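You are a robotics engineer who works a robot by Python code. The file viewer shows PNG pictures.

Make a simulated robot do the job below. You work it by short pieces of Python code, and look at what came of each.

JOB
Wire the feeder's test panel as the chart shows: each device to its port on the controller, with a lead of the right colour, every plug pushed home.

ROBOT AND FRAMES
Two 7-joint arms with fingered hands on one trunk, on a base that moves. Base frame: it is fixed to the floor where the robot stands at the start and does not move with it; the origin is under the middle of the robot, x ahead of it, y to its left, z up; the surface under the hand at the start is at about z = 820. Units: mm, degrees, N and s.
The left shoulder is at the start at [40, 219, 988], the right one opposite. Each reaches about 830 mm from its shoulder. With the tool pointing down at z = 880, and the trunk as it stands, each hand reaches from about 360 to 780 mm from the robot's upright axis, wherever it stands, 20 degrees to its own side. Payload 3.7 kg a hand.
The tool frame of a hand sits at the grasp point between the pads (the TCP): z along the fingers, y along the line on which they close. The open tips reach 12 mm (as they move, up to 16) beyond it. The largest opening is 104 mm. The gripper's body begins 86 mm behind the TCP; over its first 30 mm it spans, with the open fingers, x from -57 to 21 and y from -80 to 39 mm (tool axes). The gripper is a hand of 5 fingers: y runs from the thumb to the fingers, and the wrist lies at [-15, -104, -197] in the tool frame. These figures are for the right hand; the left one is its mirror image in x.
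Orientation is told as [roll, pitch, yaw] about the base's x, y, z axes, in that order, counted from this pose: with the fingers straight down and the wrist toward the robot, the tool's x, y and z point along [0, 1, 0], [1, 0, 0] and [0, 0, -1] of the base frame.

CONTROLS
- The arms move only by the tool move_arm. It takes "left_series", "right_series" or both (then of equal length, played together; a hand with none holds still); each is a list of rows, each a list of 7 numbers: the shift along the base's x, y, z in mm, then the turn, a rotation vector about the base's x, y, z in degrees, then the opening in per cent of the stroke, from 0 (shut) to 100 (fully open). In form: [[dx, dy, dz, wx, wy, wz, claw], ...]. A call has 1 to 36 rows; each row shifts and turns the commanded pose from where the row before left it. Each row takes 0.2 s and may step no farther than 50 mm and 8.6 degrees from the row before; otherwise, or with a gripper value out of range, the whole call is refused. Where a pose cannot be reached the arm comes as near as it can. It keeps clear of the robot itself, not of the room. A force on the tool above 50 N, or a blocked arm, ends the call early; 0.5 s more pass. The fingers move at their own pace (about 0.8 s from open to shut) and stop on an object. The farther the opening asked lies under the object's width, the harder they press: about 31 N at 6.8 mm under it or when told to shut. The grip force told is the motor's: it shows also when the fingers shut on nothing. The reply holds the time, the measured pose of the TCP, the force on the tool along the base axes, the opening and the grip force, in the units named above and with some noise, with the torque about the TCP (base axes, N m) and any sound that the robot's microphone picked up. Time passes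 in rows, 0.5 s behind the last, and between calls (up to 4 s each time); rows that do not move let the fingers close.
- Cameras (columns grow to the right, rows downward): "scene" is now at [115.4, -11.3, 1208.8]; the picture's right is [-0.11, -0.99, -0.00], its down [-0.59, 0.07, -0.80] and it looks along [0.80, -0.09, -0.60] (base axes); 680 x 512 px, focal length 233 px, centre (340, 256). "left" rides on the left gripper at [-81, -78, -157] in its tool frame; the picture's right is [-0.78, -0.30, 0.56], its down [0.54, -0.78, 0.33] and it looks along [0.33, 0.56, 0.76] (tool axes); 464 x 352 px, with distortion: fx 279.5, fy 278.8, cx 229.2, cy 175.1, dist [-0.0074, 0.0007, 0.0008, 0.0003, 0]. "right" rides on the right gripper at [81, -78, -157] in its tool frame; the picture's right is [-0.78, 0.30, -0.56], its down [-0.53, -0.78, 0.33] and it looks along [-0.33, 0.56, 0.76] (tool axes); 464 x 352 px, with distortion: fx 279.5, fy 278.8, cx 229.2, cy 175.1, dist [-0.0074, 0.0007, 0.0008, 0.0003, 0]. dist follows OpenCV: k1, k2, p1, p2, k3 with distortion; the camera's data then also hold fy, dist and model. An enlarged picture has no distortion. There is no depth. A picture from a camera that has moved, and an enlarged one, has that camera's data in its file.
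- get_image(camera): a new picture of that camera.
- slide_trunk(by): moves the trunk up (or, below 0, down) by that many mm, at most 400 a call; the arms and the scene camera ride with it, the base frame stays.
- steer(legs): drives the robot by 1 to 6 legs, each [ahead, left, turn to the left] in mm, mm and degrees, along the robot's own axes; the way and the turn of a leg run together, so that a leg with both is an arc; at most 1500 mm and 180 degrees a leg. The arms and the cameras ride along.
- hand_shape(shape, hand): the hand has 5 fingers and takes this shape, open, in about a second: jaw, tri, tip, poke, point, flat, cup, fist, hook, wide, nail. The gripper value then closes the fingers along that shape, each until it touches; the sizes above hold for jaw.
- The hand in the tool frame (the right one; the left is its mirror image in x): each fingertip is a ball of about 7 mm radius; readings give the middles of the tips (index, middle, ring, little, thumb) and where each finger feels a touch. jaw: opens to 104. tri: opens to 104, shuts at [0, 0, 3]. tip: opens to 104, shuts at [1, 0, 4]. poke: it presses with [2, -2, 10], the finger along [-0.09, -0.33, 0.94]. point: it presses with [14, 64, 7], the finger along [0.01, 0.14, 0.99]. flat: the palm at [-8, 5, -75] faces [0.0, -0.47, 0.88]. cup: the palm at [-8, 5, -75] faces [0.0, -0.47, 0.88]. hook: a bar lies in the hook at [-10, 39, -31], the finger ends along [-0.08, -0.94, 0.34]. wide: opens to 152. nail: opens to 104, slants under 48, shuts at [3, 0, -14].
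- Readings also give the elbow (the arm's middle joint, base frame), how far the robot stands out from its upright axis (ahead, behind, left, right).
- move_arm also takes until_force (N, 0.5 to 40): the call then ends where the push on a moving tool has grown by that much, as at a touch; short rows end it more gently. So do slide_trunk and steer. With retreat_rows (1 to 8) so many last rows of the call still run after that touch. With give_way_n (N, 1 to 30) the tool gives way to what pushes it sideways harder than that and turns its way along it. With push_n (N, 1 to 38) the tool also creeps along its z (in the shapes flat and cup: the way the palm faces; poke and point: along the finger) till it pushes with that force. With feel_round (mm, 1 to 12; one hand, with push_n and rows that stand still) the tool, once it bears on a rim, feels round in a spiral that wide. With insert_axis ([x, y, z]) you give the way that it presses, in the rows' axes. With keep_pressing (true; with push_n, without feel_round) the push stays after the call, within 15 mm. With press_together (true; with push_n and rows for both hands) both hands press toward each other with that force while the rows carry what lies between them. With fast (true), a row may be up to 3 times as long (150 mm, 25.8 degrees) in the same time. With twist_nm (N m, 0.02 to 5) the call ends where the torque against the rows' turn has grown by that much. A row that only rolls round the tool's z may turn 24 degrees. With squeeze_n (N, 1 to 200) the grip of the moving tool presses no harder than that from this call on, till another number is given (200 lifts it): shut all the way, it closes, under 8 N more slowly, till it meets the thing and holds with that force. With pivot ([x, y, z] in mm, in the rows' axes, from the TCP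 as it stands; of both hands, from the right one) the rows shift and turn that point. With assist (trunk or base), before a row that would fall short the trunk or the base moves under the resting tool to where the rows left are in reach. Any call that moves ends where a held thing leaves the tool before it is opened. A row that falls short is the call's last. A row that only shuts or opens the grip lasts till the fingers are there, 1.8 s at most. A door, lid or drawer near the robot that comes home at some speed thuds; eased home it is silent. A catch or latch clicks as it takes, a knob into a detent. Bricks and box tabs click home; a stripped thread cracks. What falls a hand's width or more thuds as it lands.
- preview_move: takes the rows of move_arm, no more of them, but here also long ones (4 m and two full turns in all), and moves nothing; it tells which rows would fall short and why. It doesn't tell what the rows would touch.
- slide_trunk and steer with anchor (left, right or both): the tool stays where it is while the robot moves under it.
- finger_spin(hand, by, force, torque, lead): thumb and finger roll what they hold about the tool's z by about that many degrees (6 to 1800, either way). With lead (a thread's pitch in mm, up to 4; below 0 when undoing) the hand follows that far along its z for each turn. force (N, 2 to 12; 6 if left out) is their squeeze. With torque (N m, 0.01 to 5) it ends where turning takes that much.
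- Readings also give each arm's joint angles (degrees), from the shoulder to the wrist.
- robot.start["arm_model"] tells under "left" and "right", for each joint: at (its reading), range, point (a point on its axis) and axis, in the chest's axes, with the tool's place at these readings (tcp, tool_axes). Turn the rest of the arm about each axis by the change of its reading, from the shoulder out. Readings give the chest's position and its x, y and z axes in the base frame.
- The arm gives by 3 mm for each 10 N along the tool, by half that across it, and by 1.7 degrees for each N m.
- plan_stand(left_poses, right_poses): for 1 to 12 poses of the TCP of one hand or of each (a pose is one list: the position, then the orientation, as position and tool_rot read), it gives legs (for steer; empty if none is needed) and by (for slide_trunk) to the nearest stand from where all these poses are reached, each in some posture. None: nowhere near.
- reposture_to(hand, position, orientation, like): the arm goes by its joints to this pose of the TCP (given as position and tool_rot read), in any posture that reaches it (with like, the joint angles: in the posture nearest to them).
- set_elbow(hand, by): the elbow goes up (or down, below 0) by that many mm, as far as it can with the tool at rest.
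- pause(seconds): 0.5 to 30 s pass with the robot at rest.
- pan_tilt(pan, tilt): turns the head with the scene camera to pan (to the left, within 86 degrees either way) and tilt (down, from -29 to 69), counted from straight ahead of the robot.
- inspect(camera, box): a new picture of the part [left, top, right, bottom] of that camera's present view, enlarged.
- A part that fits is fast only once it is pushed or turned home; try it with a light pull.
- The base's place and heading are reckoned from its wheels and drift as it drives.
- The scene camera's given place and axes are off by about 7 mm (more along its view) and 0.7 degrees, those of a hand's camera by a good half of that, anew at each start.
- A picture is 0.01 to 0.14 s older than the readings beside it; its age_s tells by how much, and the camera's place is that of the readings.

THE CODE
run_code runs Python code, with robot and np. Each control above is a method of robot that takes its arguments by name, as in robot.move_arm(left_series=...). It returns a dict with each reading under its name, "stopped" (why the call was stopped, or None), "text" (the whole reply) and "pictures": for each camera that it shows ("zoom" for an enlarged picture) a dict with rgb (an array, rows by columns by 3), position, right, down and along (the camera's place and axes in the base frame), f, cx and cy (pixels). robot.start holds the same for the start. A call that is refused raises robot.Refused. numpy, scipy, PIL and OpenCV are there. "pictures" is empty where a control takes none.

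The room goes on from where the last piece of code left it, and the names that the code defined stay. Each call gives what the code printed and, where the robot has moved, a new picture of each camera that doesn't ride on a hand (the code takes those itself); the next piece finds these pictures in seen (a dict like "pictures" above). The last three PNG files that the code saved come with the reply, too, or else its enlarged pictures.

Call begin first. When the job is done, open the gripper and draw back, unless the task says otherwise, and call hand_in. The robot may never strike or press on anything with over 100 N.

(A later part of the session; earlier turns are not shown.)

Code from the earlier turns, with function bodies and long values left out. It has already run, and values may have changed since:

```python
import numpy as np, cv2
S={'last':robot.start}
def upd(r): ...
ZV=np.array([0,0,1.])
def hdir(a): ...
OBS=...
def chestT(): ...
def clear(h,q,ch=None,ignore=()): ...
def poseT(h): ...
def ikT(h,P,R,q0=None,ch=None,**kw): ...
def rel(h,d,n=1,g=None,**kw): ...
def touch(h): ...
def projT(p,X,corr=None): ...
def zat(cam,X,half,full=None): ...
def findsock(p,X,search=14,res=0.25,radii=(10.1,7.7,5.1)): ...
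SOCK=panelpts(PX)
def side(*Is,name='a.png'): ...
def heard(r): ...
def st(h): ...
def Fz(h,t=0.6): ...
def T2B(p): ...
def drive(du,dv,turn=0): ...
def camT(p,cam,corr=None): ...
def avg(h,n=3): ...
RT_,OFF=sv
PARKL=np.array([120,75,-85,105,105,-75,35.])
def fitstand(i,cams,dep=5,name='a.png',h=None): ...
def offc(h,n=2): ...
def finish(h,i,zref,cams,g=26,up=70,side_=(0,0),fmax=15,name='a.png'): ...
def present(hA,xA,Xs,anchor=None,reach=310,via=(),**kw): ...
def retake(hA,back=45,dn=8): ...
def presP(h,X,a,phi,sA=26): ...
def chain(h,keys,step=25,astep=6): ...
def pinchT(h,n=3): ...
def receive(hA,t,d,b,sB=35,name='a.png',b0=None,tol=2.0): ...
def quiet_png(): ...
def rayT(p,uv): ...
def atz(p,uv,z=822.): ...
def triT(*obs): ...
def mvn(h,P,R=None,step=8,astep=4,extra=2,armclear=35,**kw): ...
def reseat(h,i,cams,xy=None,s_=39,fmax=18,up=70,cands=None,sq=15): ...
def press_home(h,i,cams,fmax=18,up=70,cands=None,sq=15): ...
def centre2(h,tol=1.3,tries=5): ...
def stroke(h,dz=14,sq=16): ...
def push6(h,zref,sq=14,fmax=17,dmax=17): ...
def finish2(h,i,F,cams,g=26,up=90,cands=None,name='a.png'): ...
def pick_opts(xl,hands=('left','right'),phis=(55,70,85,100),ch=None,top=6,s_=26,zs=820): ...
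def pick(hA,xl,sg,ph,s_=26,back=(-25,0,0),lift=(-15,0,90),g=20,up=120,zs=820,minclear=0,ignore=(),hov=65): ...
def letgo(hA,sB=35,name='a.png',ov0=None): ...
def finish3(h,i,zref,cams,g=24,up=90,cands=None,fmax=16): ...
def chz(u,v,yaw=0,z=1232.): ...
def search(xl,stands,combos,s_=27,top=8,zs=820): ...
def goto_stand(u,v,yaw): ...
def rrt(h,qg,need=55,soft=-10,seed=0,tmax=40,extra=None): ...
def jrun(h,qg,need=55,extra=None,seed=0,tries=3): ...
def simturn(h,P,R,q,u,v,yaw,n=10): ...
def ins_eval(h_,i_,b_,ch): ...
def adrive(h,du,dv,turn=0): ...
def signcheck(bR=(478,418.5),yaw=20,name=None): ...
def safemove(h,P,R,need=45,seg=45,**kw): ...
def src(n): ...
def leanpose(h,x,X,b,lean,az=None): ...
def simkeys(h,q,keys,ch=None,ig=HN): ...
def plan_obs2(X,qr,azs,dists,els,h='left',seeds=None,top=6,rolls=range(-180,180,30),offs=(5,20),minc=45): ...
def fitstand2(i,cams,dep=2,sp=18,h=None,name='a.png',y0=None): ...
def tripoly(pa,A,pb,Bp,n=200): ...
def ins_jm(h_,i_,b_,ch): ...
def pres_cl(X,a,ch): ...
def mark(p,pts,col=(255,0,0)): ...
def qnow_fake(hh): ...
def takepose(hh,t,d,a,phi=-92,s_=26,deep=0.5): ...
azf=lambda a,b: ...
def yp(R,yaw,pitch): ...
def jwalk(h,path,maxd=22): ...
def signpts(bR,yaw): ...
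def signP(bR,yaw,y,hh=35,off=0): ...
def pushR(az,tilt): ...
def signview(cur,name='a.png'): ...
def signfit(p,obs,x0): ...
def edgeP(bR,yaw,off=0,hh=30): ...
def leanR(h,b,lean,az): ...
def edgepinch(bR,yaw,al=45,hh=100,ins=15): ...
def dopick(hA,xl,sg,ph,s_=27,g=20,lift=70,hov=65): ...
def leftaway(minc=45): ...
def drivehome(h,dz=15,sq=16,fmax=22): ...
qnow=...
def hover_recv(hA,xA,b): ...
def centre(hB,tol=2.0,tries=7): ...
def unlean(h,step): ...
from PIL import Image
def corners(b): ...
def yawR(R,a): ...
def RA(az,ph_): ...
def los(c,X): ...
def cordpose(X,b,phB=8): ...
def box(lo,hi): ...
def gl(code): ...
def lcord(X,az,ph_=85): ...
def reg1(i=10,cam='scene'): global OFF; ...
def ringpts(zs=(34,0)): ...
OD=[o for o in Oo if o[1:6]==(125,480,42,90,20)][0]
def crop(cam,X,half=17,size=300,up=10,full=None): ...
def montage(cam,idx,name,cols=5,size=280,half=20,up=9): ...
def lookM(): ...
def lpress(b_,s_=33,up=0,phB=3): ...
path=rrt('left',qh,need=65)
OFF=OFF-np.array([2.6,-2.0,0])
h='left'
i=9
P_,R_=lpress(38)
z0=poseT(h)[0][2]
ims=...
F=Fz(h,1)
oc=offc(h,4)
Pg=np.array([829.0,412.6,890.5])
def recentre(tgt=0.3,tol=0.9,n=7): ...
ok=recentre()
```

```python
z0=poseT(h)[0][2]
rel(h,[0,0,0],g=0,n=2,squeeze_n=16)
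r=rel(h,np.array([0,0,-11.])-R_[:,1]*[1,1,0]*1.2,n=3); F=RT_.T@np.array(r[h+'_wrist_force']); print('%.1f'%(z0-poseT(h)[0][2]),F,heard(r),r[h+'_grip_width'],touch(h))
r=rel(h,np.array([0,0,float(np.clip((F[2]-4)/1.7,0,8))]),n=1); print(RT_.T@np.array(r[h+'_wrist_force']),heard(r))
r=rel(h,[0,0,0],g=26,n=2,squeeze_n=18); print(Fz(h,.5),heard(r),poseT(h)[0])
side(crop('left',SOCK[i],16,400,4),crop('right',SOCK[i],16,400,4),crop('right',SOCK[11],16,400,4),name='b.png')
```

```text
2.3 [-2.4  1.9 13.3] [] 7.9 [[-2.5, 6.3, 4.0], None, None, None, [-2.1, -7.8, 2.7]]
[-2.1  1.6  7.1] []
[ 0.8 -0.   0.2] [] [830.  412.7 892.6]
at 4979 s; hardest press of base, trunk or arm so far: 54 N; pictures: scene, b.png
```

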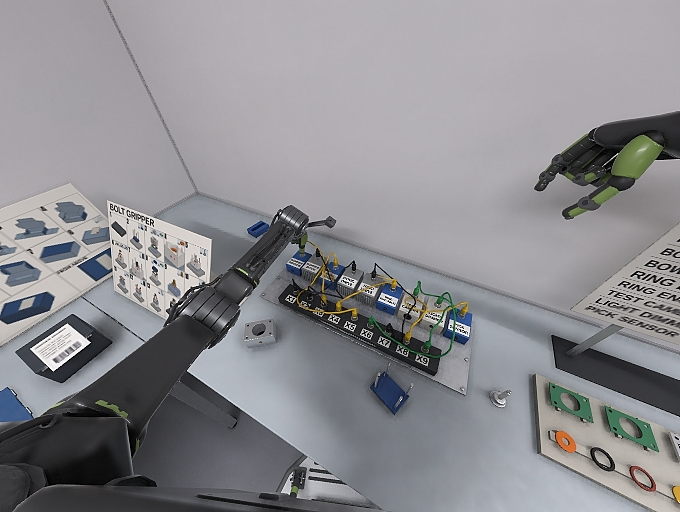

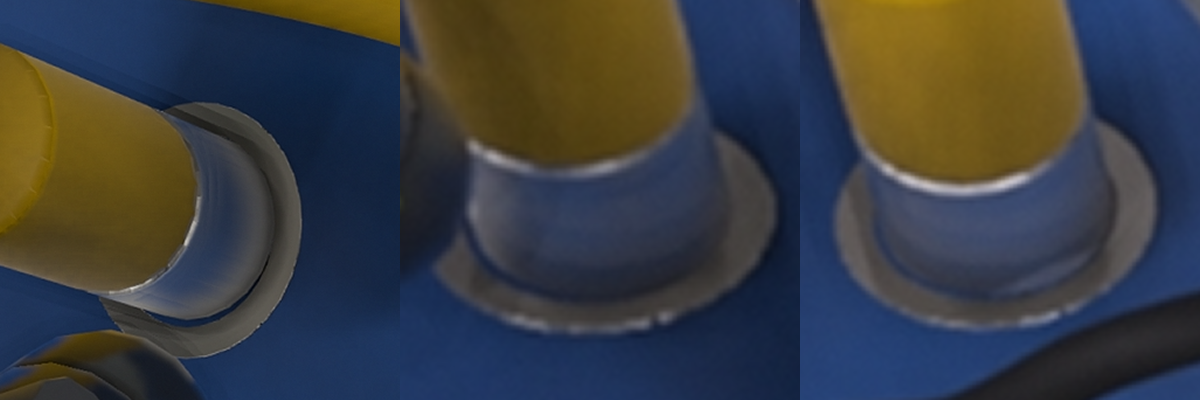

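```python
r=rel(h,[-2,2.5,0],n=1,g=30); r=rel(h,[0,0,80],n=12,until_force=2); print(r['stopped'],heard(r)); st(h)
upd(robot.pause(seconds=10))
side(crop('left',SOCK[i],16,350,4),crop('left',SOCK[10],16,350,4),crop('right',SOCK[i],16,350,4),crop('right',SOCK[11],16,350,4),name='b.png')
montage('right',range(9),'a.png',half=16,up=5); montage('right',range(9,18),'c.png',half=16,up=5)
```

```text
None []
left T [826.3 413.5 966.8] F [ 0.5 -0.2  0.1] w 30.8 gf 0.1 q [ 60  13 -36  60  13 -79  37] clr (43.0, 'tipI', 'plug9') []
at 4994 s; hardest press of base, trunk or arm so far: 54 N; pictures: scene, b.png, a.png, c.png
```

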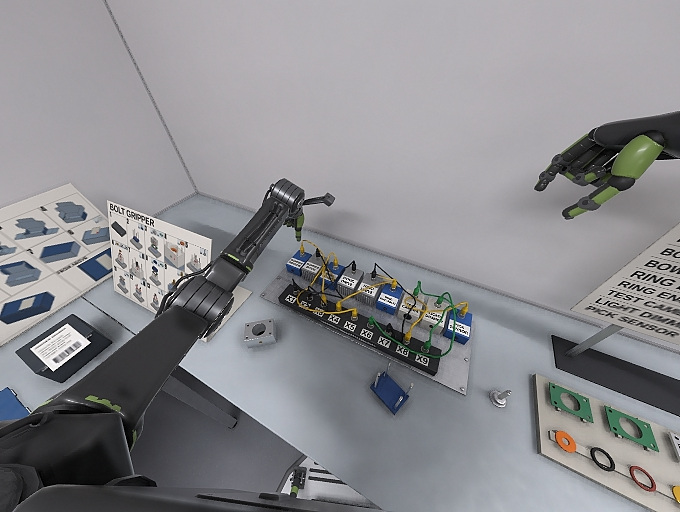

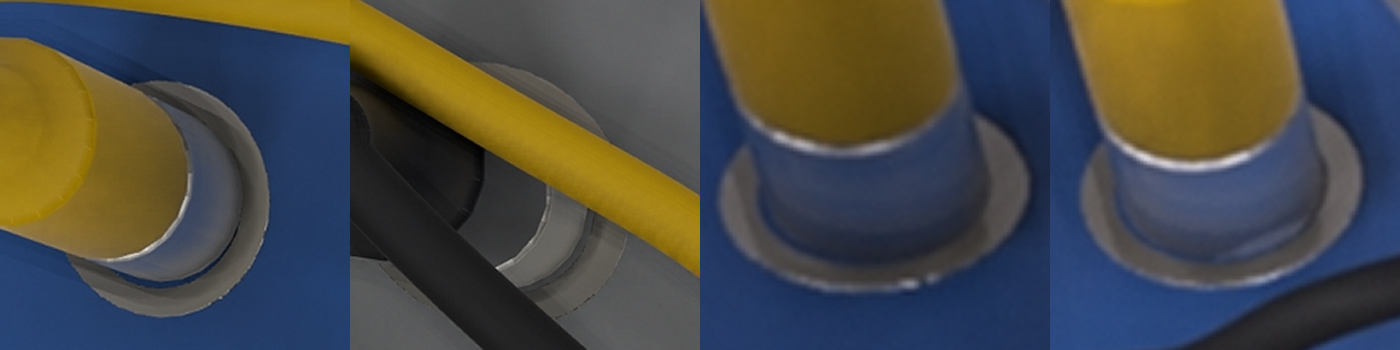

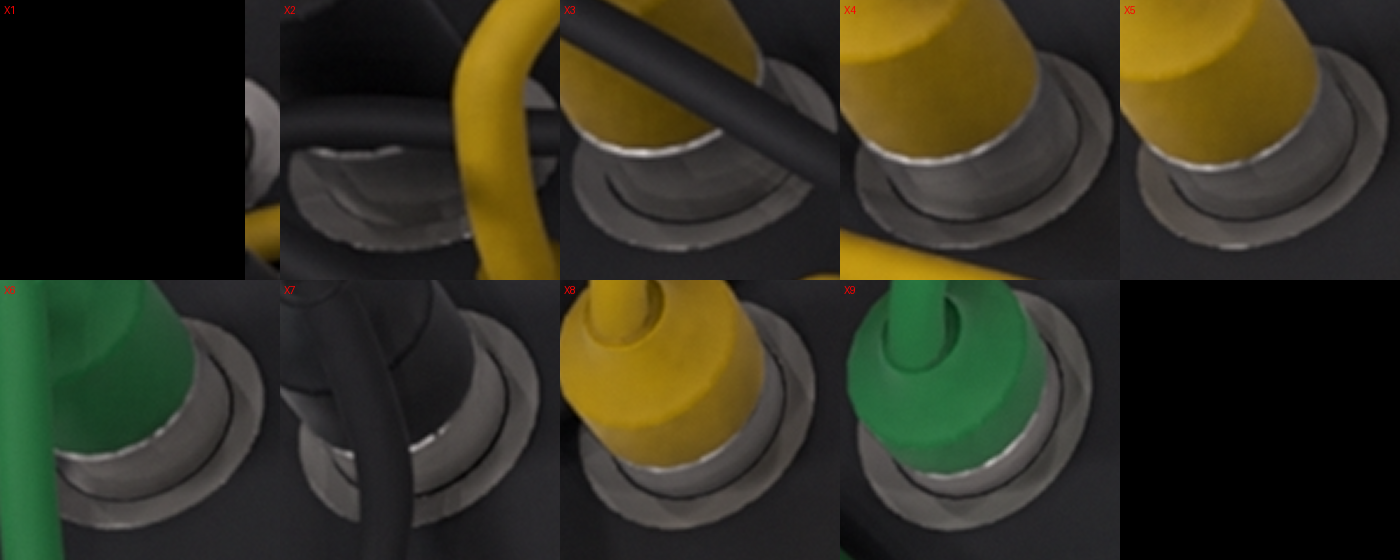

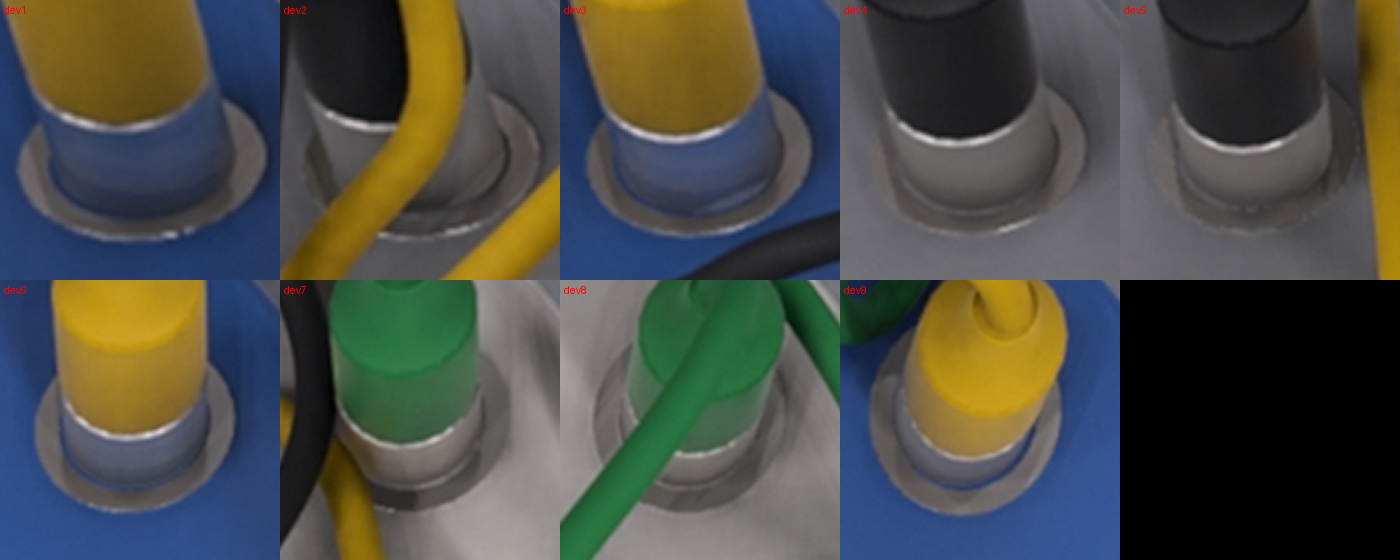

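```python
rel(h,[-10,0,90],n=5); st(h)
Oo=plan_obs2(SOCK[9],[qnow('right')],[125,140,155],[430],[44],seeds=[[69,50,-45,80,110,-79,-95],[80,26,-63,45,116,-102,-108]],rolls=(60,90,120),offs=(20,),top=0,minc=65)
Og=[o for o in Oo if los(SOCK[9]+o[2]*(hdir(o[1])*np.cos(np.radians(o[3]))+ZV*np.sin(np.radians(o[3]))),SOCK[9])>15]
for o in Og[:4]: print(round(o[0]),o[1:6],np.round(o[8]).astype(int),o[9:11])
path=rrt('left',Og[0][8],need=62); print([np.round(k).astype(int).tolist() for k in path]); jwalk('left',path)
montage('left',[9,10,11,0,1,2],'a.png',cols=3,size=360,half=15,up=4)
```

```text
left T [ 817.6  413.8 1054.1] F [-0.   0.1 -0.6] w 30.8 gf 0.1 q [ 66  14 -33  65  16 -91  35] clr (93.7, 'fore', 'sign') []
Traceback (most recent call last):
  File "code729", line 5, in <module>
    path=rrt('left',Og[0][8],need=62); print([np.round(k).astype(int).tolist() for k in path]); jwalk('left',path)
                    ~~^^^
IndexError: list index out of range
at 4996 s; hardest press of base, trunk or arm so far: 54 N; pictures: scene
```

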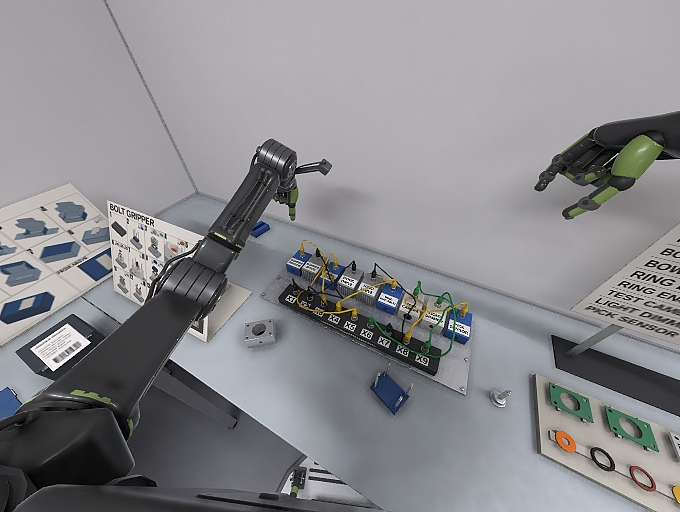

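```python
path=rrt('left',PARKL,need=62); print([np.round(k).astype(int).tolist() for k in path]); jwalk('left',path)
c,C=chestT(); drive(268-c[0],103-c[1]); upd(robot.pan_tilt(pan=-8,tilt=47)); print(chestT()[0])
ims=[]
for k in (9,0,4,14):
    p=zat('scene',SOCK[k],25); ims.append(mark(p,[SOCK[k]+10.3*hdir(a_) for a_ in range(110,290,20)]))
side(*[I.crop((170,100,510,412)) for I in ims],name='reg.png')
q,e=ikT('left',OD[6],OD[7],OD[8]); print(np.round(q),e,clear('left',q))
```

```text
[[120, 75, -85, 105, 105, -75, 35]]
left T [ 567.2  411.4 1272.4] F [-0.7  0.8  0.4] w 31.1 gf 0.1 q [115  75 -79 105 104 -77  35] clr (190.5, 'tipI', 'sign') []
clear [(177.4, 'tipI', 'sign'), (116.7, 'palm2', 'chart')]
None [] chest [ 268.6  105.3 1235.3]
[ 268.7  105.8 1235.3]
[  81.   32.  -52.   48.  113.  -96. -119.] 0.0258771577130503 (89.0, 'cam', 'sign')
at 5005 s; hardest press of base, trunk or arm so far: 54 N; pictures: scene, reg.png
```

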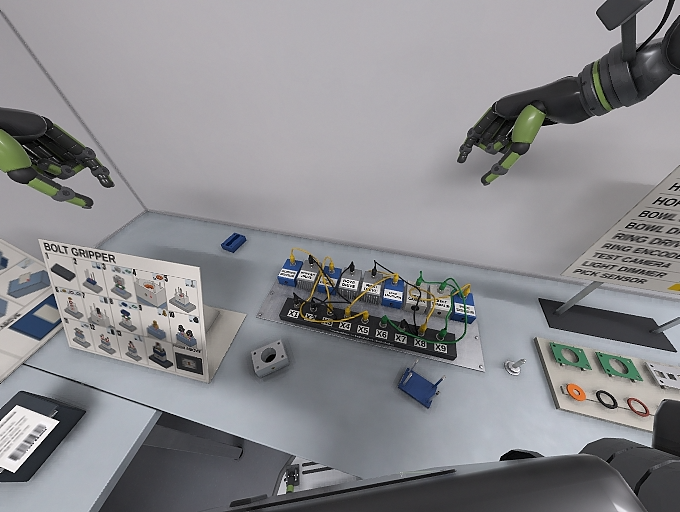

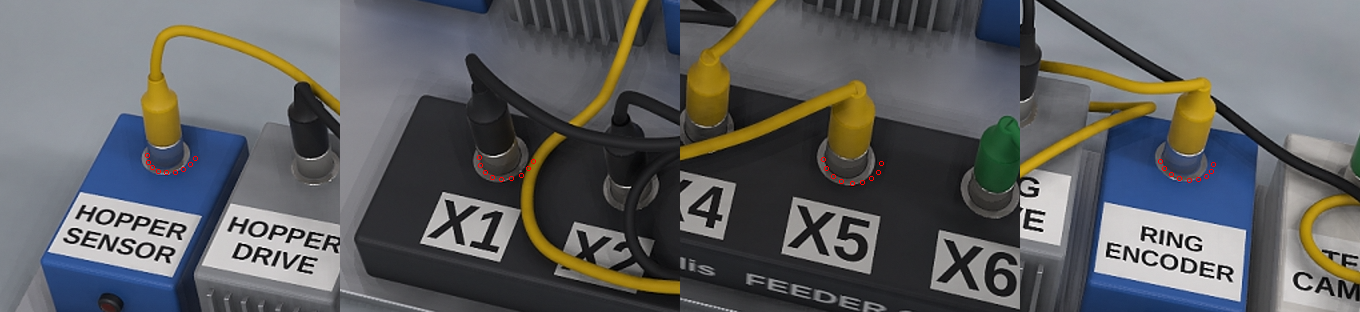

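```python
OFF=OFF+np.array([1.5,-2.6,0])
jrun('left',q,need=58)
montage('left',[9,10,11,0,1,2],'a.png',cols=3,size=360,half=14,up=4)
p=zat('scene',[SOCK[0]+[-50,40,0],SOCK[8]+[-50,-60,0],SOCK[9]+[0,30,80],SOCK[17]+[0,-50,80]],10); Image.fromarray(p['rgb']).resize((1360,1024),Image.LANCZOS).save('b.png')
upd(robot.pan_tilt(pan=-55,tilt=20)); p=zat('scene',corners(OBS['chart']),10); Image.fromarray(p['rgb']).save('c.png'); upd(robot.pan_tilt(pan=-8,tilt=47))
```

```text
path [[81, 32, -52, 48, 113, -96, -119]]
left T [ 757.   510.7 1126. ] F [-0.4  0.8  0. ] w 31.1 gf 0.0 q [  80   33  -52   50  114  -95 -118] clr (93.2, 'cam', 'sign') []
at 5012 s; hardest press of base, trunk or arm so far: 54 N; pictures: scene, a.png, b.png, c.png
```

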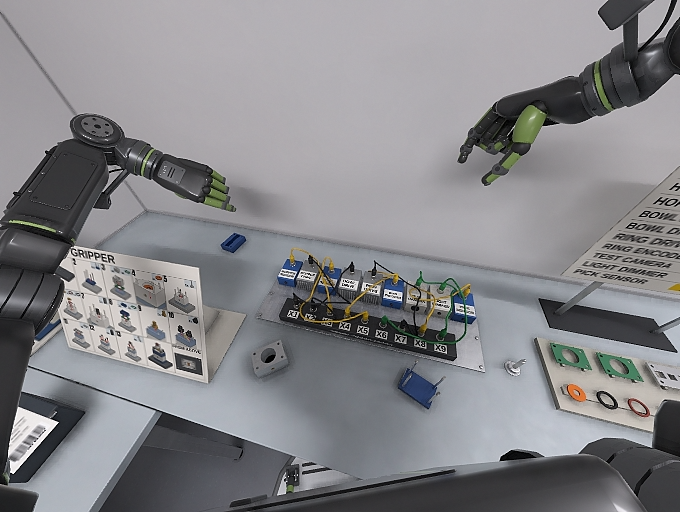

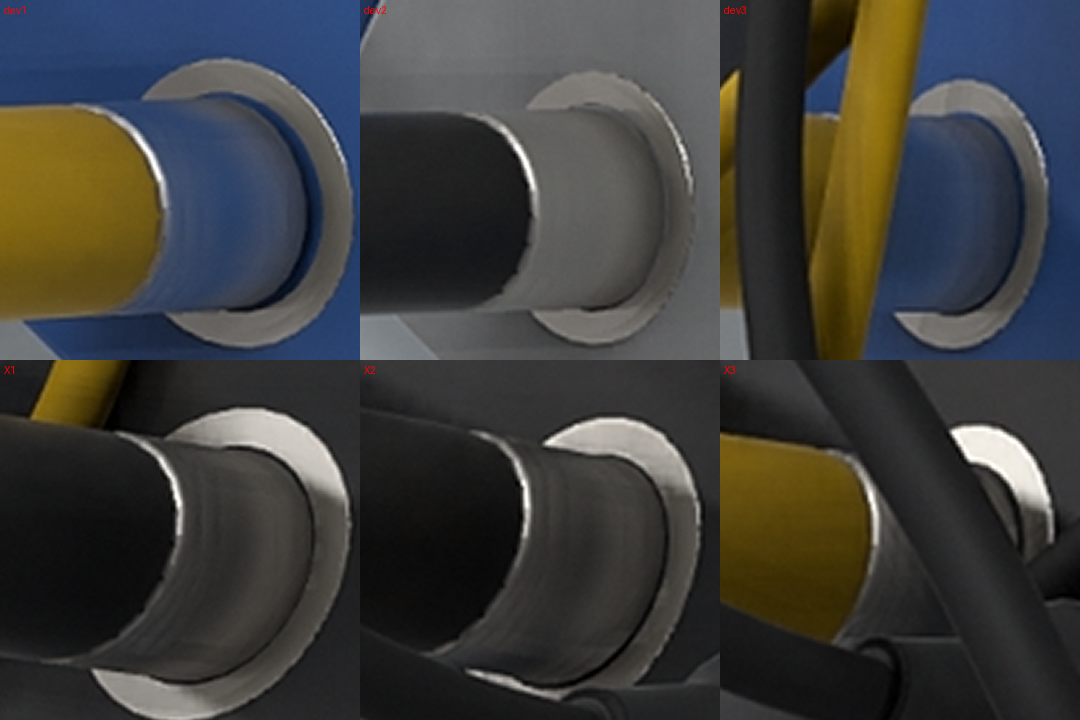

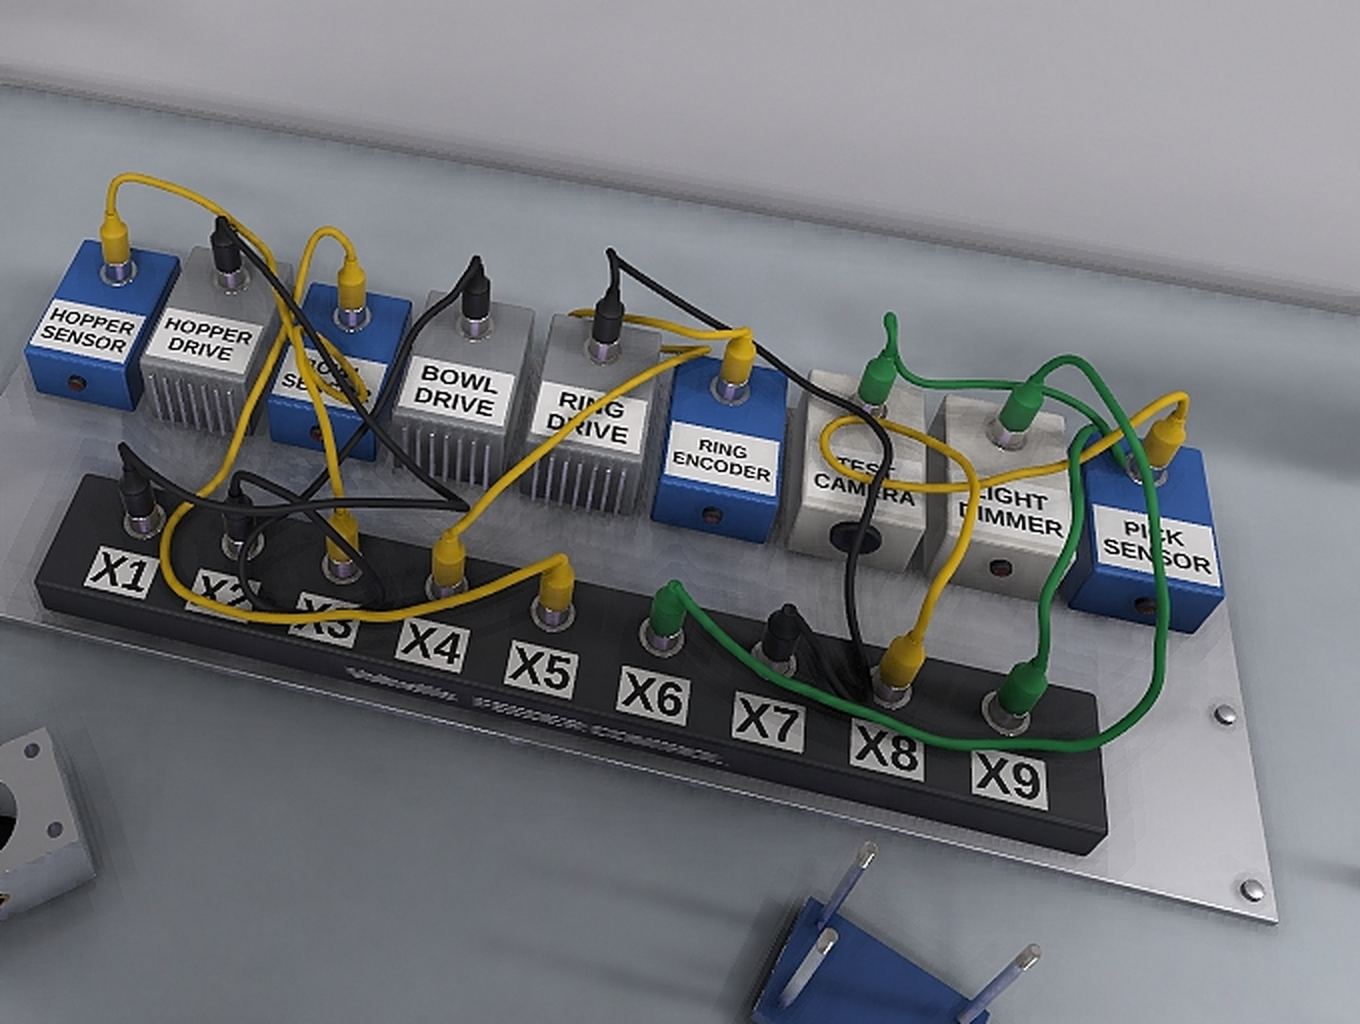

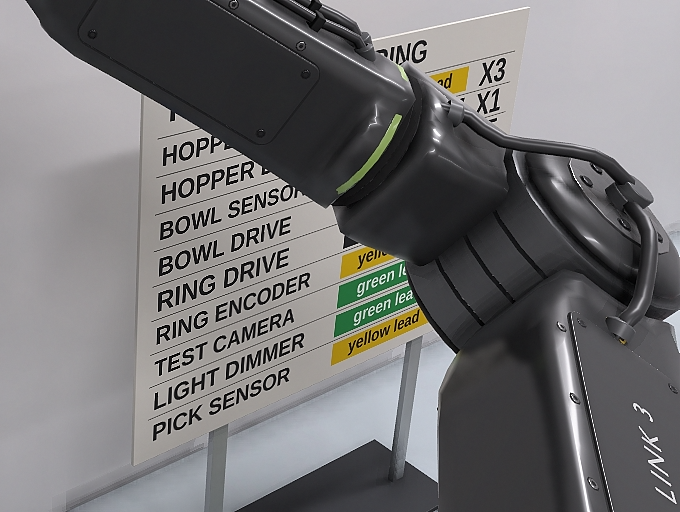

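```python
montage('scene',[9,11,14],'c.png',cols=3,size=360,half=14,up=4)
leftaway(); c,C=chestT(); drive(270-c[0],-28-c[1]); upd(robot.pan_tilt(pan=5,tilt=45)); print(chestT()[0]); st('right')
ims=[]
for k in (9,0,4,14):
    p=zat('scene',SOCK[k],25); ims.append(mark(p,[SOCK[k]+10.3*hdir(a_) for a_ in range(110,290,20)]))
side(*[I.crop((170,100,510,412)) for I in ims],name='reg.png')
P_,R_=lpress(38); qh,e2=ikT('left',P_+ZV*130,R_,np.array([66,13,-37,60,18,-85,36.])); print(np.round(qh),e2,clear('left',qh))
path=rrt('left',qh,need=65); print([np.round(k).astype(int).tolist() for k in path])
```

```text
away (102.1, 17, 314, 0.6, 0.25)
left T [ 718.8  610.8 1310.9] F [ 0.9  0.2 -0.5] w 31.1 gf 0.1 q [108  33 -57  32 101 -99 -66] clr (234.0, 'tipT', 'sign') []
clear [(232.1, 'tipT', 'sign'), (114.2, 'palm2', 'chart')]
None [] chest [ 270.7  -30.1 1235.4]
[ 270.7  -30.6 1235.4]
right T [ 794.2 -129.9 1265.6] F [ 0.  -0.2  0.5] w 49.1 gf 0.1 q [114  74 -78 106 103 -76  36] clr (111.8, 'palm2', 'chart') []
[ 66.  14. -37.  61.  17. -85.  36.] 0.042263728888077806 (88.9, 'fore', 'sign')
[[66, 14, -37, 61, 17, -85, 36]]
at 5021 s; hardest press of base, trunk or arm so far: 54 N; pictures: scene, c.png, reg.png
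```

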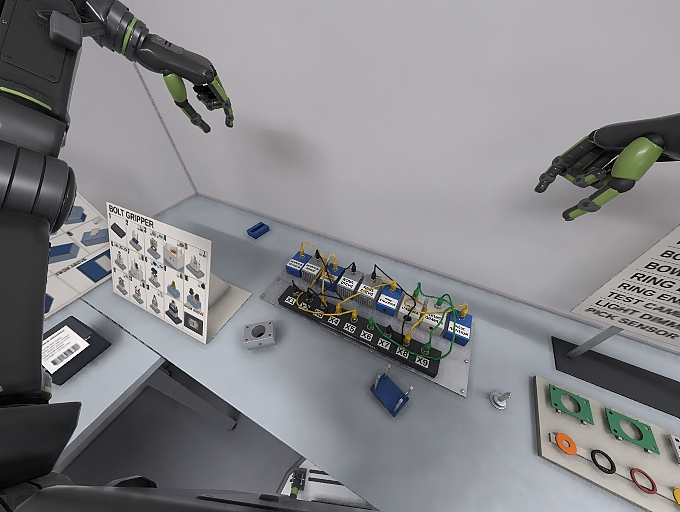

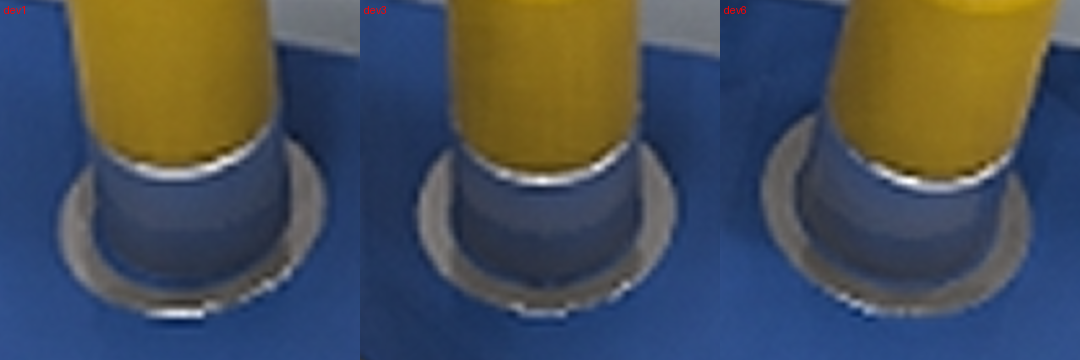

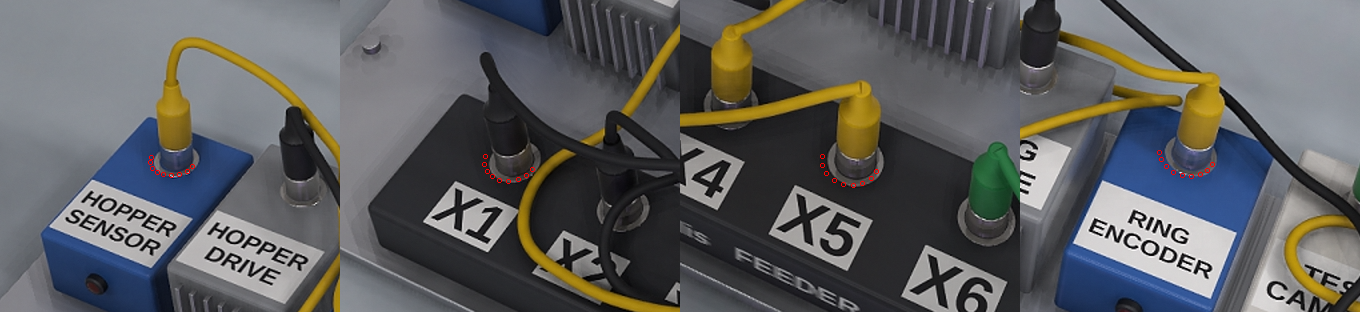

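```python
OFF=OFF-np.array([1.0,-1.8,0]); h='left'; SHIFT={}
jwalk('left',path); rel('left',[0,0,0],g=28,n=2,squeeze_n=18)
mvn('left',P_+[-1,2,75],R_,step=12,armclear=55); st('left')
p=zat('left',SOCK[i]+ZV*10,24); side(mark(p,[SOCK[i]+10.3*hdir(a_) for a_ in range(0,360,20)]),name='reg.png'); print(projT(p,SOCK[i]))
```

```text
left T [ 830.5  413.5 1029.1] F [ 0.3 -0.2  0. ] w 31.1 gf 0.1 q [ 66  13 -36  61  17 -86  35] clr (89.9, 'fore', 'sign') []
left T [829.1 413.2 970. ] F [ 0.2 -0.1  0.6] w 30.0 gf 0.0 q [ 60  13 -36  60  14 -80  37] clr (44.7, 'tipI', 'plug9') []
[260.9 184.7]
at 5028 s; hardest press of base, trunk or arm so far: 54 N; pictures: scene, reg.png
```

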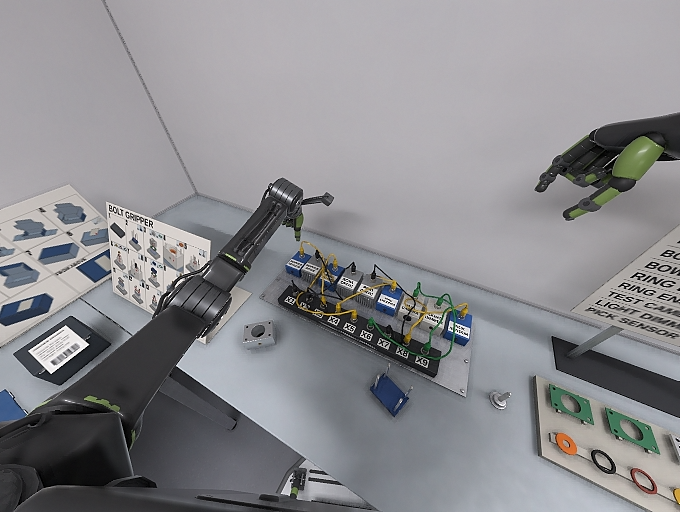

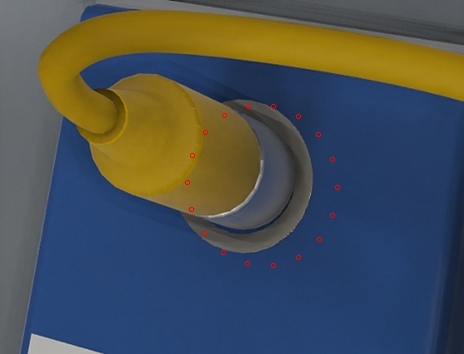

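```python
Y=atz(p,(245,176),SOCK[i][2]); SHIFT[('left',i)]=SOCK[i]-Y; print(SHIFT,Y)
Pg=np.array([Y[0]+2.6,Y[1]-2.0,891.])
mvn(h,Pg+[-2,2.5,45],R_,step=8,armclear=55); ee=Pg+[-2,2.5,45]-poseT(h)[0]; rel(h,ee*[0.7,0.7,0],n=2)
r=rel(h,[0,0,Pg[2]-poseT(h)[0][2]],n=9,until_force=2); print(r['stopped']); rel(h,Pg-poseT(h)[0],n=2); st(h)
ok=recentre(tgt=1.5,tol=0.9); print(ok)
side(crop('left',SOCK[i],16,330,4),crop('right',SOCK[i],16,330,4),zat('right',[SOCK[i],SOCK[i]+ZV*75],22)['rgb'],name='b.png')
```

```text
{('left', 9): array([-0.6, -2.4,  0. ])} [831.2 413.8 866.2]
None
left T [834.5 411.1 893. ] F [ 0.6 -0.4 -0.4] w 30.0 gf 0.0 q [ 56  11 -38  52  11 -69  39] clr (0.4, 'tipT', 'plug9') []
try 0 [ 3.   0.  -0.4] 10.0 [-2.7 -0.1  0.6] [834.  410.8 892.7]
try 1 [-1.2  0.   0.7] 5.7 [-0.8  0.2 -0.2] [833.8 412.8 892.5]
try 2 [ 1.   0.  -0.2] 11.3 [-0.2  0.8  0.2] [832.7 410.9 892.1]
True
at 5054 s; hardest press of base, trunk or arm so far: 54 N; pictures: scene, b.png
```

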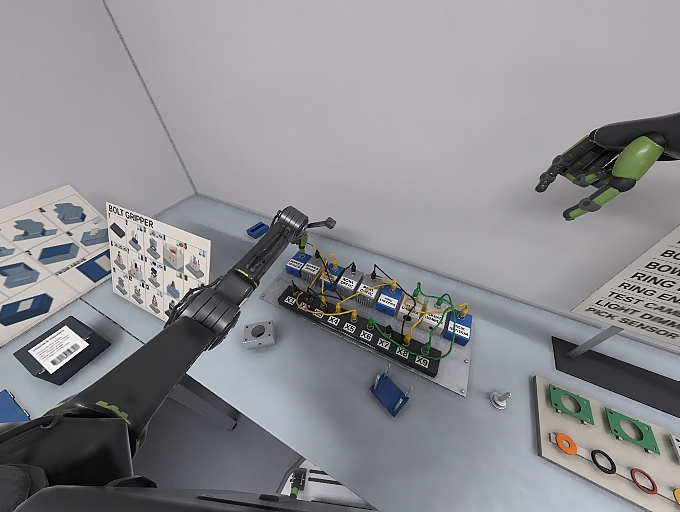

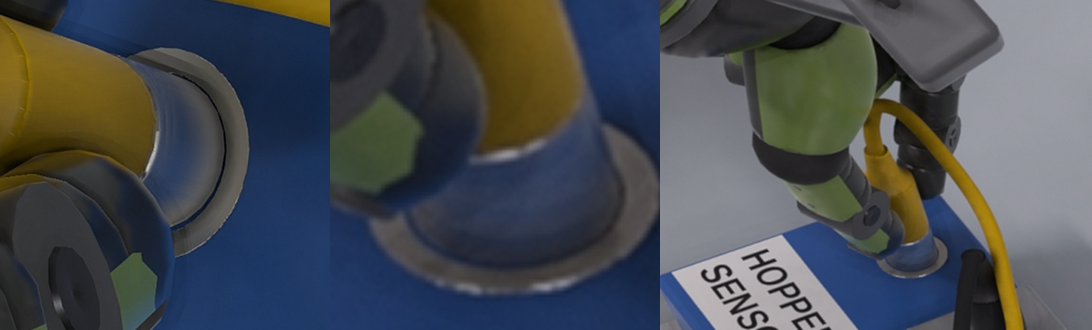

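```python
z0=poseT(h)[0][2]; H2=np.array([1,1,0.])
rel(h,[0,0,0],g=0,n=2,squeeze_n=16)
r=rel(h,np.array([0,0,-11.])-R_[:,1]*H2*1.2+R_[:,0]*H2*0.8,n=3); F=RT_.T@np.array(r[h+'_wrist_force']); print('%.1f'%(z0-poseT(h)[0][2]),F,'tool xy',F@R_[:,0],F@R_[:,1],heard(r),r[h+'_grip_width'],touch(h))
if r[h+'_grip_width']>5 and 1.2<np.linalg.norm(F[:2])<5:
    r=rel(h,np.r_[np.clip(F[:2]*0.55,-1.8,1.8),-0.8],n=1); F=RT_.T@np.array(r[h+'_wrist_force']); print('%.1f'%(z0-poseT(h)[0][2]),F,'tool xy',F@R_[:,0],F@R_[:,1],heard(r),r[h+'_grip_width'],touch(h))
r=rel(h,np.array([0,0,float(np.clip((F[2]-4)/1.7,0,8))]),n=1); print(RT_.T@np.array(r[h+'_wrist_force']),heard(r))
r=rel(h,[0,0,0],g=26,n=2,squeeze_n=18); print(Fz(h,.5),heard(r),poseT(h)[0])
side(crop('left',SOCK[i],16,400,4),crop('right',SOCK[i],16,400,4),crop('right',SOCK[11],16,400,4),name='b.png')
```

```text
1.6 [-2.2  0.1 10.9] tool xy 1.987470471272116 -1.7077973794717791 [] 10.6 [[0.2, 5.3, 2.9], None, None, None, [0.1, -8.7, 3.8]]
1.8 [-1.4 -1.  11.3] tool xy 0.7064036895215311 -1.696094623984023 [] 10.7 [[-0.1, 5.3, 3.1], None, None, None, [0.2, -9.0, 3.1]]
[0.5 0.6 6.9] []
[0.2 0.8 1.3] [] [834.1 412.3 895.2]
at 5061 s; hardest press of base, trunk or arm so far: 54 N; pictures: scene, b.png
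```

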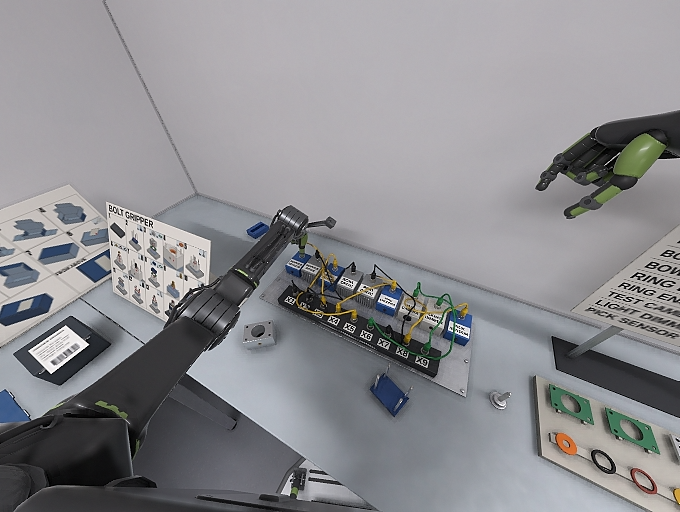

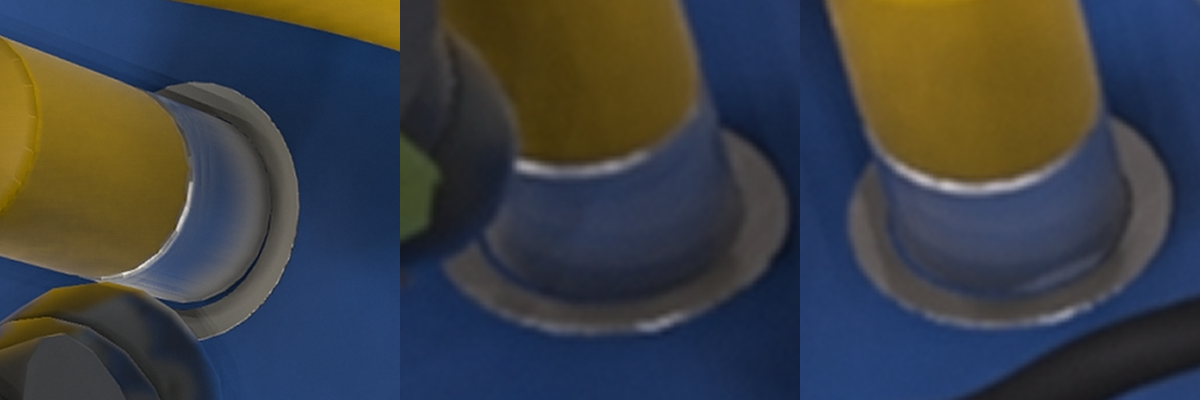

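```python
Pg=np.array([832.7,410.9,891.0]); rel(h,Pg-poseT(h)[0],n=2); rel(h,(Pg-poseT(h)[0])*0.7,n=2)
ok=recentre(tgt=0.6,tol=0.9); print(ok)
if ok:
    z0=poseT(h)[0][2]; rel(h,[0,0,0],g=0,n=2,squeeze_n=16); ims=[]
    for dz in (2.5,2.0,2.0):
        r=rel(h,[0,0,dz],n=1); F=RT_.T@np.array(r[h+'_wrist_force']); print('%.1f'%(poseT(h)[0][2]-z0),F,heard(r),r[h+'_grip_width'],touch(h))
        ims.append(crop('right',SOCK[i],16,330,4))
        if F[2]<-6.5 or heard(r): break
    if F[2]<-3: r=rel(h,[0,0,F[2]/1.7+0.6],n=1); print('eased',RT_.T@np.array(r[h+'_wrist_force']))
    rel(h,[0,0,0],g=0,n=1,squeeze_n=5); ims.append(crop('right',SOCK[i],16,330,4)); side(*ims,name='b.png')
```

```text
try 0 [-0.1  0.  -0. ] 7.4 [ 0.1  0.1 -0.2] [830.3 410.5 887.6]
True
0.2 [ 1.4 -1.1 -2. ] [] 6.4 [[0.9, 7.6, 3.1], None, None, None, [0.4, -7.0, 3.1]]
0.5 [ 1.5 -0.7 -5.4] [] 6.3 [[-0.1, 7.4, 3.6], None, None, None, [-0.3, -6.9, 3.0]]
3.1 [ 0.6  0.6 -9.3] [] 6.3 [[0.1, 6.8, 4.5], None, None, None, [-1.4, -6.3, 2.9]]
eased [ 0.   1.6 -3.4]
at 5072 s; hardest press of base, trunk or arm so far: 54 N; pictures: scene, b.png
```

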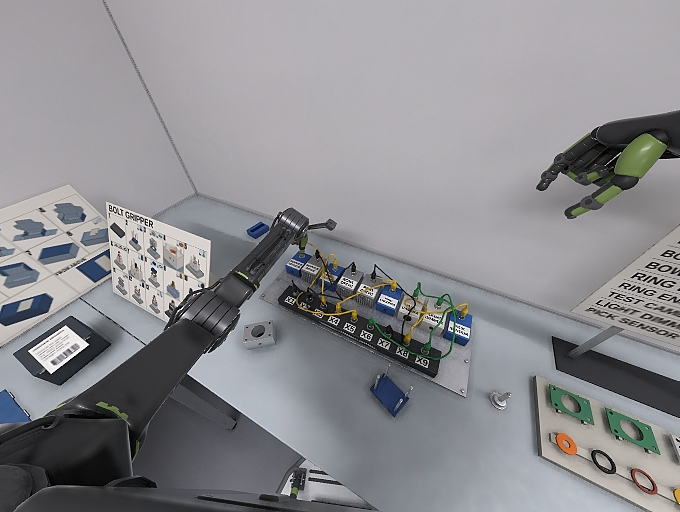

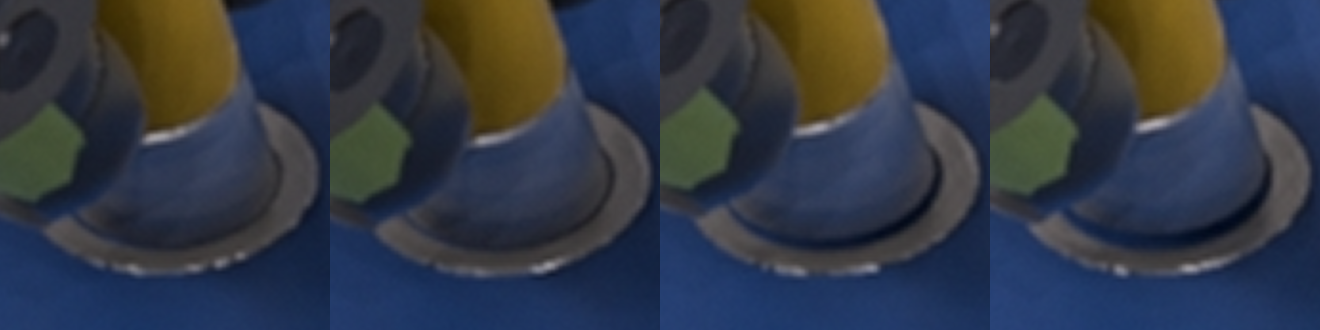

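```python
oc=offc(h,3); print(oc,Fz(h,.5),poseT(h)[0]); ims=[]
if oc is not None and abs(oc[0])<2.2:
    rel(h,[0,0,0],g=0,n=2,squeeze_n=18)
    for dz in (5,1.5,1.5,1.5):
        r=rel(h,[0,0,dz],n=1); F=RT_.T@np.array(r[h+'_wrist_force']); rise=poseT(h)[0][2]-z0; print('%.1f'%rise,F,heard(r),r[h+'_grip_width'],touch(h))
        ims.append(crop('right',SOCK[i],16,280,4))
        if F[2]<-15 or heard(r) or rise>7 or r[h+'_grip_width']<4: break
    if F[2]<-3: r=rel(h,[0,0,F[2]/1.7],n=1); print('eased',RT_.T@np.array(r[h+'_wrist_force']))
    rel(h,[0,0,0],g=0,n=1,squeeze_n=5); ims.append(crop('left',SOCK[i],16,280,4)); side(*ims,name='b.png'); print(offc(h,2),poseT(h)[0])
```

```text
[0.7 0.  0. ] [ 2.1  0.5 -0.2] [830.  408.7 888.7]
2.5 [ 0.3  1.3 -6. ] [] 6.0 [[-0.8, 7.3, 4.4], None, None, None, [-0.1, -6.6, 3.1]]
5.4 [-1.1 -0.1 -5.1] [] 6.2 [[-0.7, 8.0, 3.6], None, None, None, [0.5, -7.0, 2.5]]
10.0 [ 1.1  1.7 -0.4] [] 6.2 [[-0.9, 7.8, 4.0], None, None, None, [0.5, -7.4, 3.0]]
[ 0.9 -0.   0.3] [830.9 410.5 897.3]
at 5079 s; hardest press of base, trunk or arm so far: 54 N; pictures: scene, b.png
```

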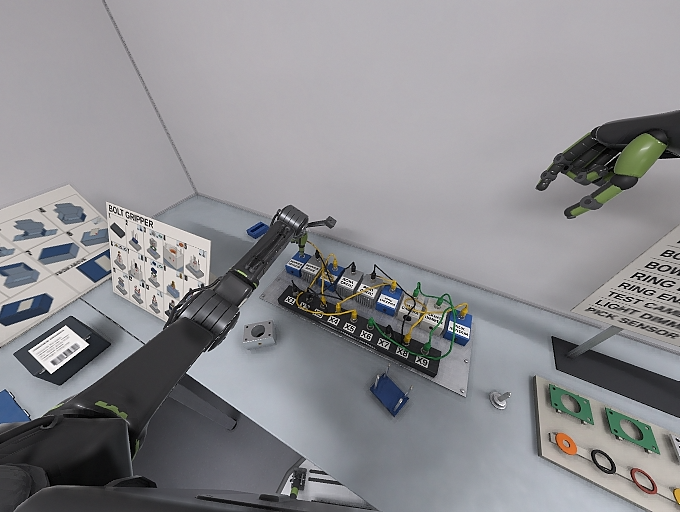

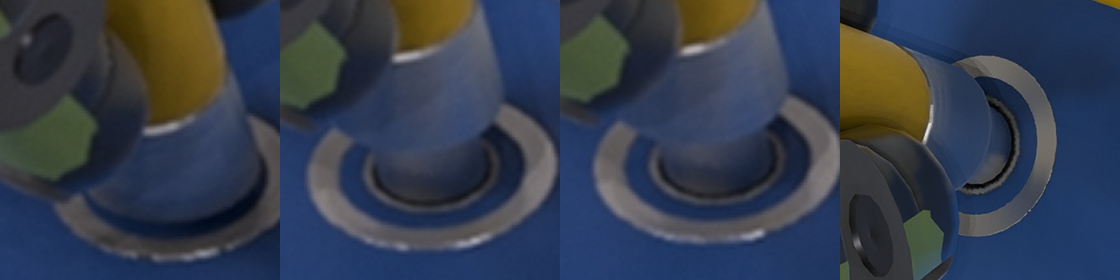

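```python
y,(t,d)=fitstand(i,('left','right','scene'),dep=1.5,h=h,name='a.png'); print(offc(h,4),Fz(h,1),poseT(h)[0])
side(crop('left',SOCK[i],14,400,3),crop('right',SOCK[i],14,400,3),name='b.png')
```

```text
standing [-0.   1.2 -0.9 -2.3  2.9] 0.4
[0.3 0.  0. ] [-0.   0.1  0.1] [831.  410.4 897.4]
at 5082 s; hardest press of base, trunk or arm so far: 54 N; pictures: scene, a.png, b.png
```

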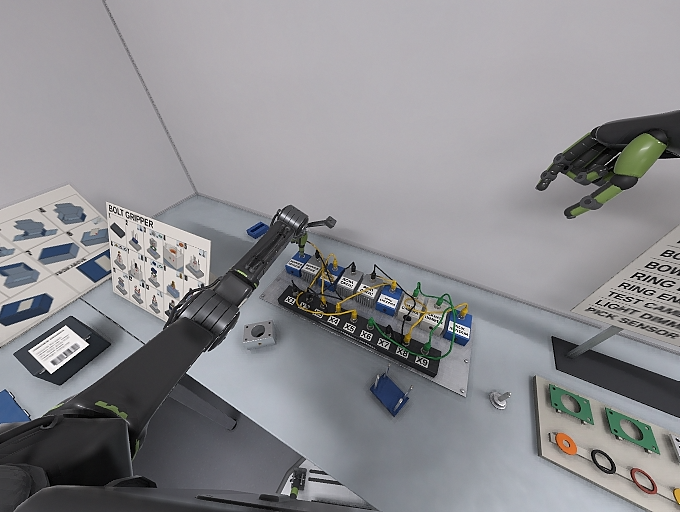

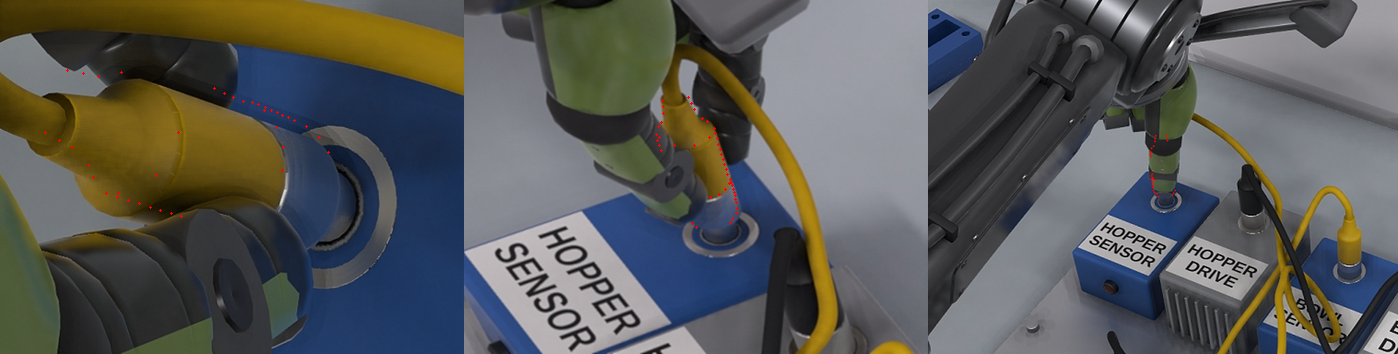

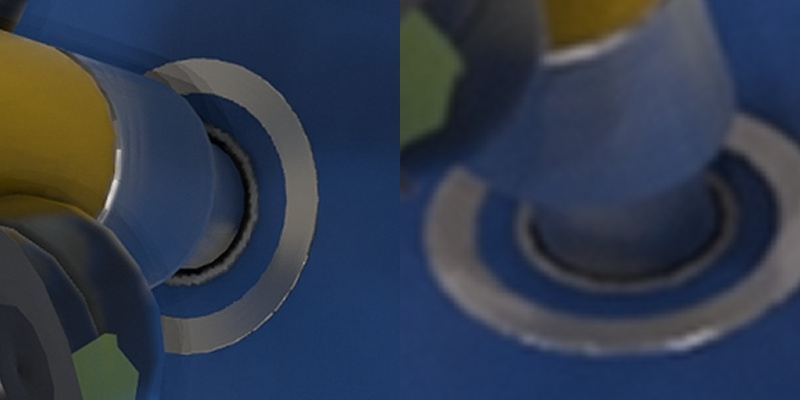

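```python
SHIFT={}; cams=('left','right','scene')
for c_ in cams:
    p=zat(c_,SOCK[i],22); Y,pk,_=findsock(p,SOCK[i],search=6); o,_=camT(p,c_); v=(Y-o)/np.linalg.norm(Y-o); dl=SOCK[i]-Y; SHIFT[(c_,i)]=dl-v*(dl@v); print(c_,round(pk,2),dl)
y,(t,d)=fitstand(i,cams,dep=1.5,h=h,name='a.png')
ims=[]
for c_ in cams:
    p=zat(c_,SOCK[i]+ZV*10,20); sh=SHIFT[(c_,i)]; ims.append(mark(p,[SOCK[i]-sh+10.1*hdir(a_) for a_ in range(0,360,20)]+[SOCK[i]-sh+ZV*z_ for z_ in (0,20,42,52)]))
side(*ims,name='b.png')
```

```text
left 0.25 [ 0.3 -2.9  0. ]
right 0.35 [-1.  -0.9  0. ]
scene 0.37 [ 0.8 -0.6  0. ]
standing [-0.4  0.7 -2.  -0.6  5.3] 0.54
at 5082 s; hardest press of base, trunk or arm so far: 54 N; pictures: a.png, b.png
```

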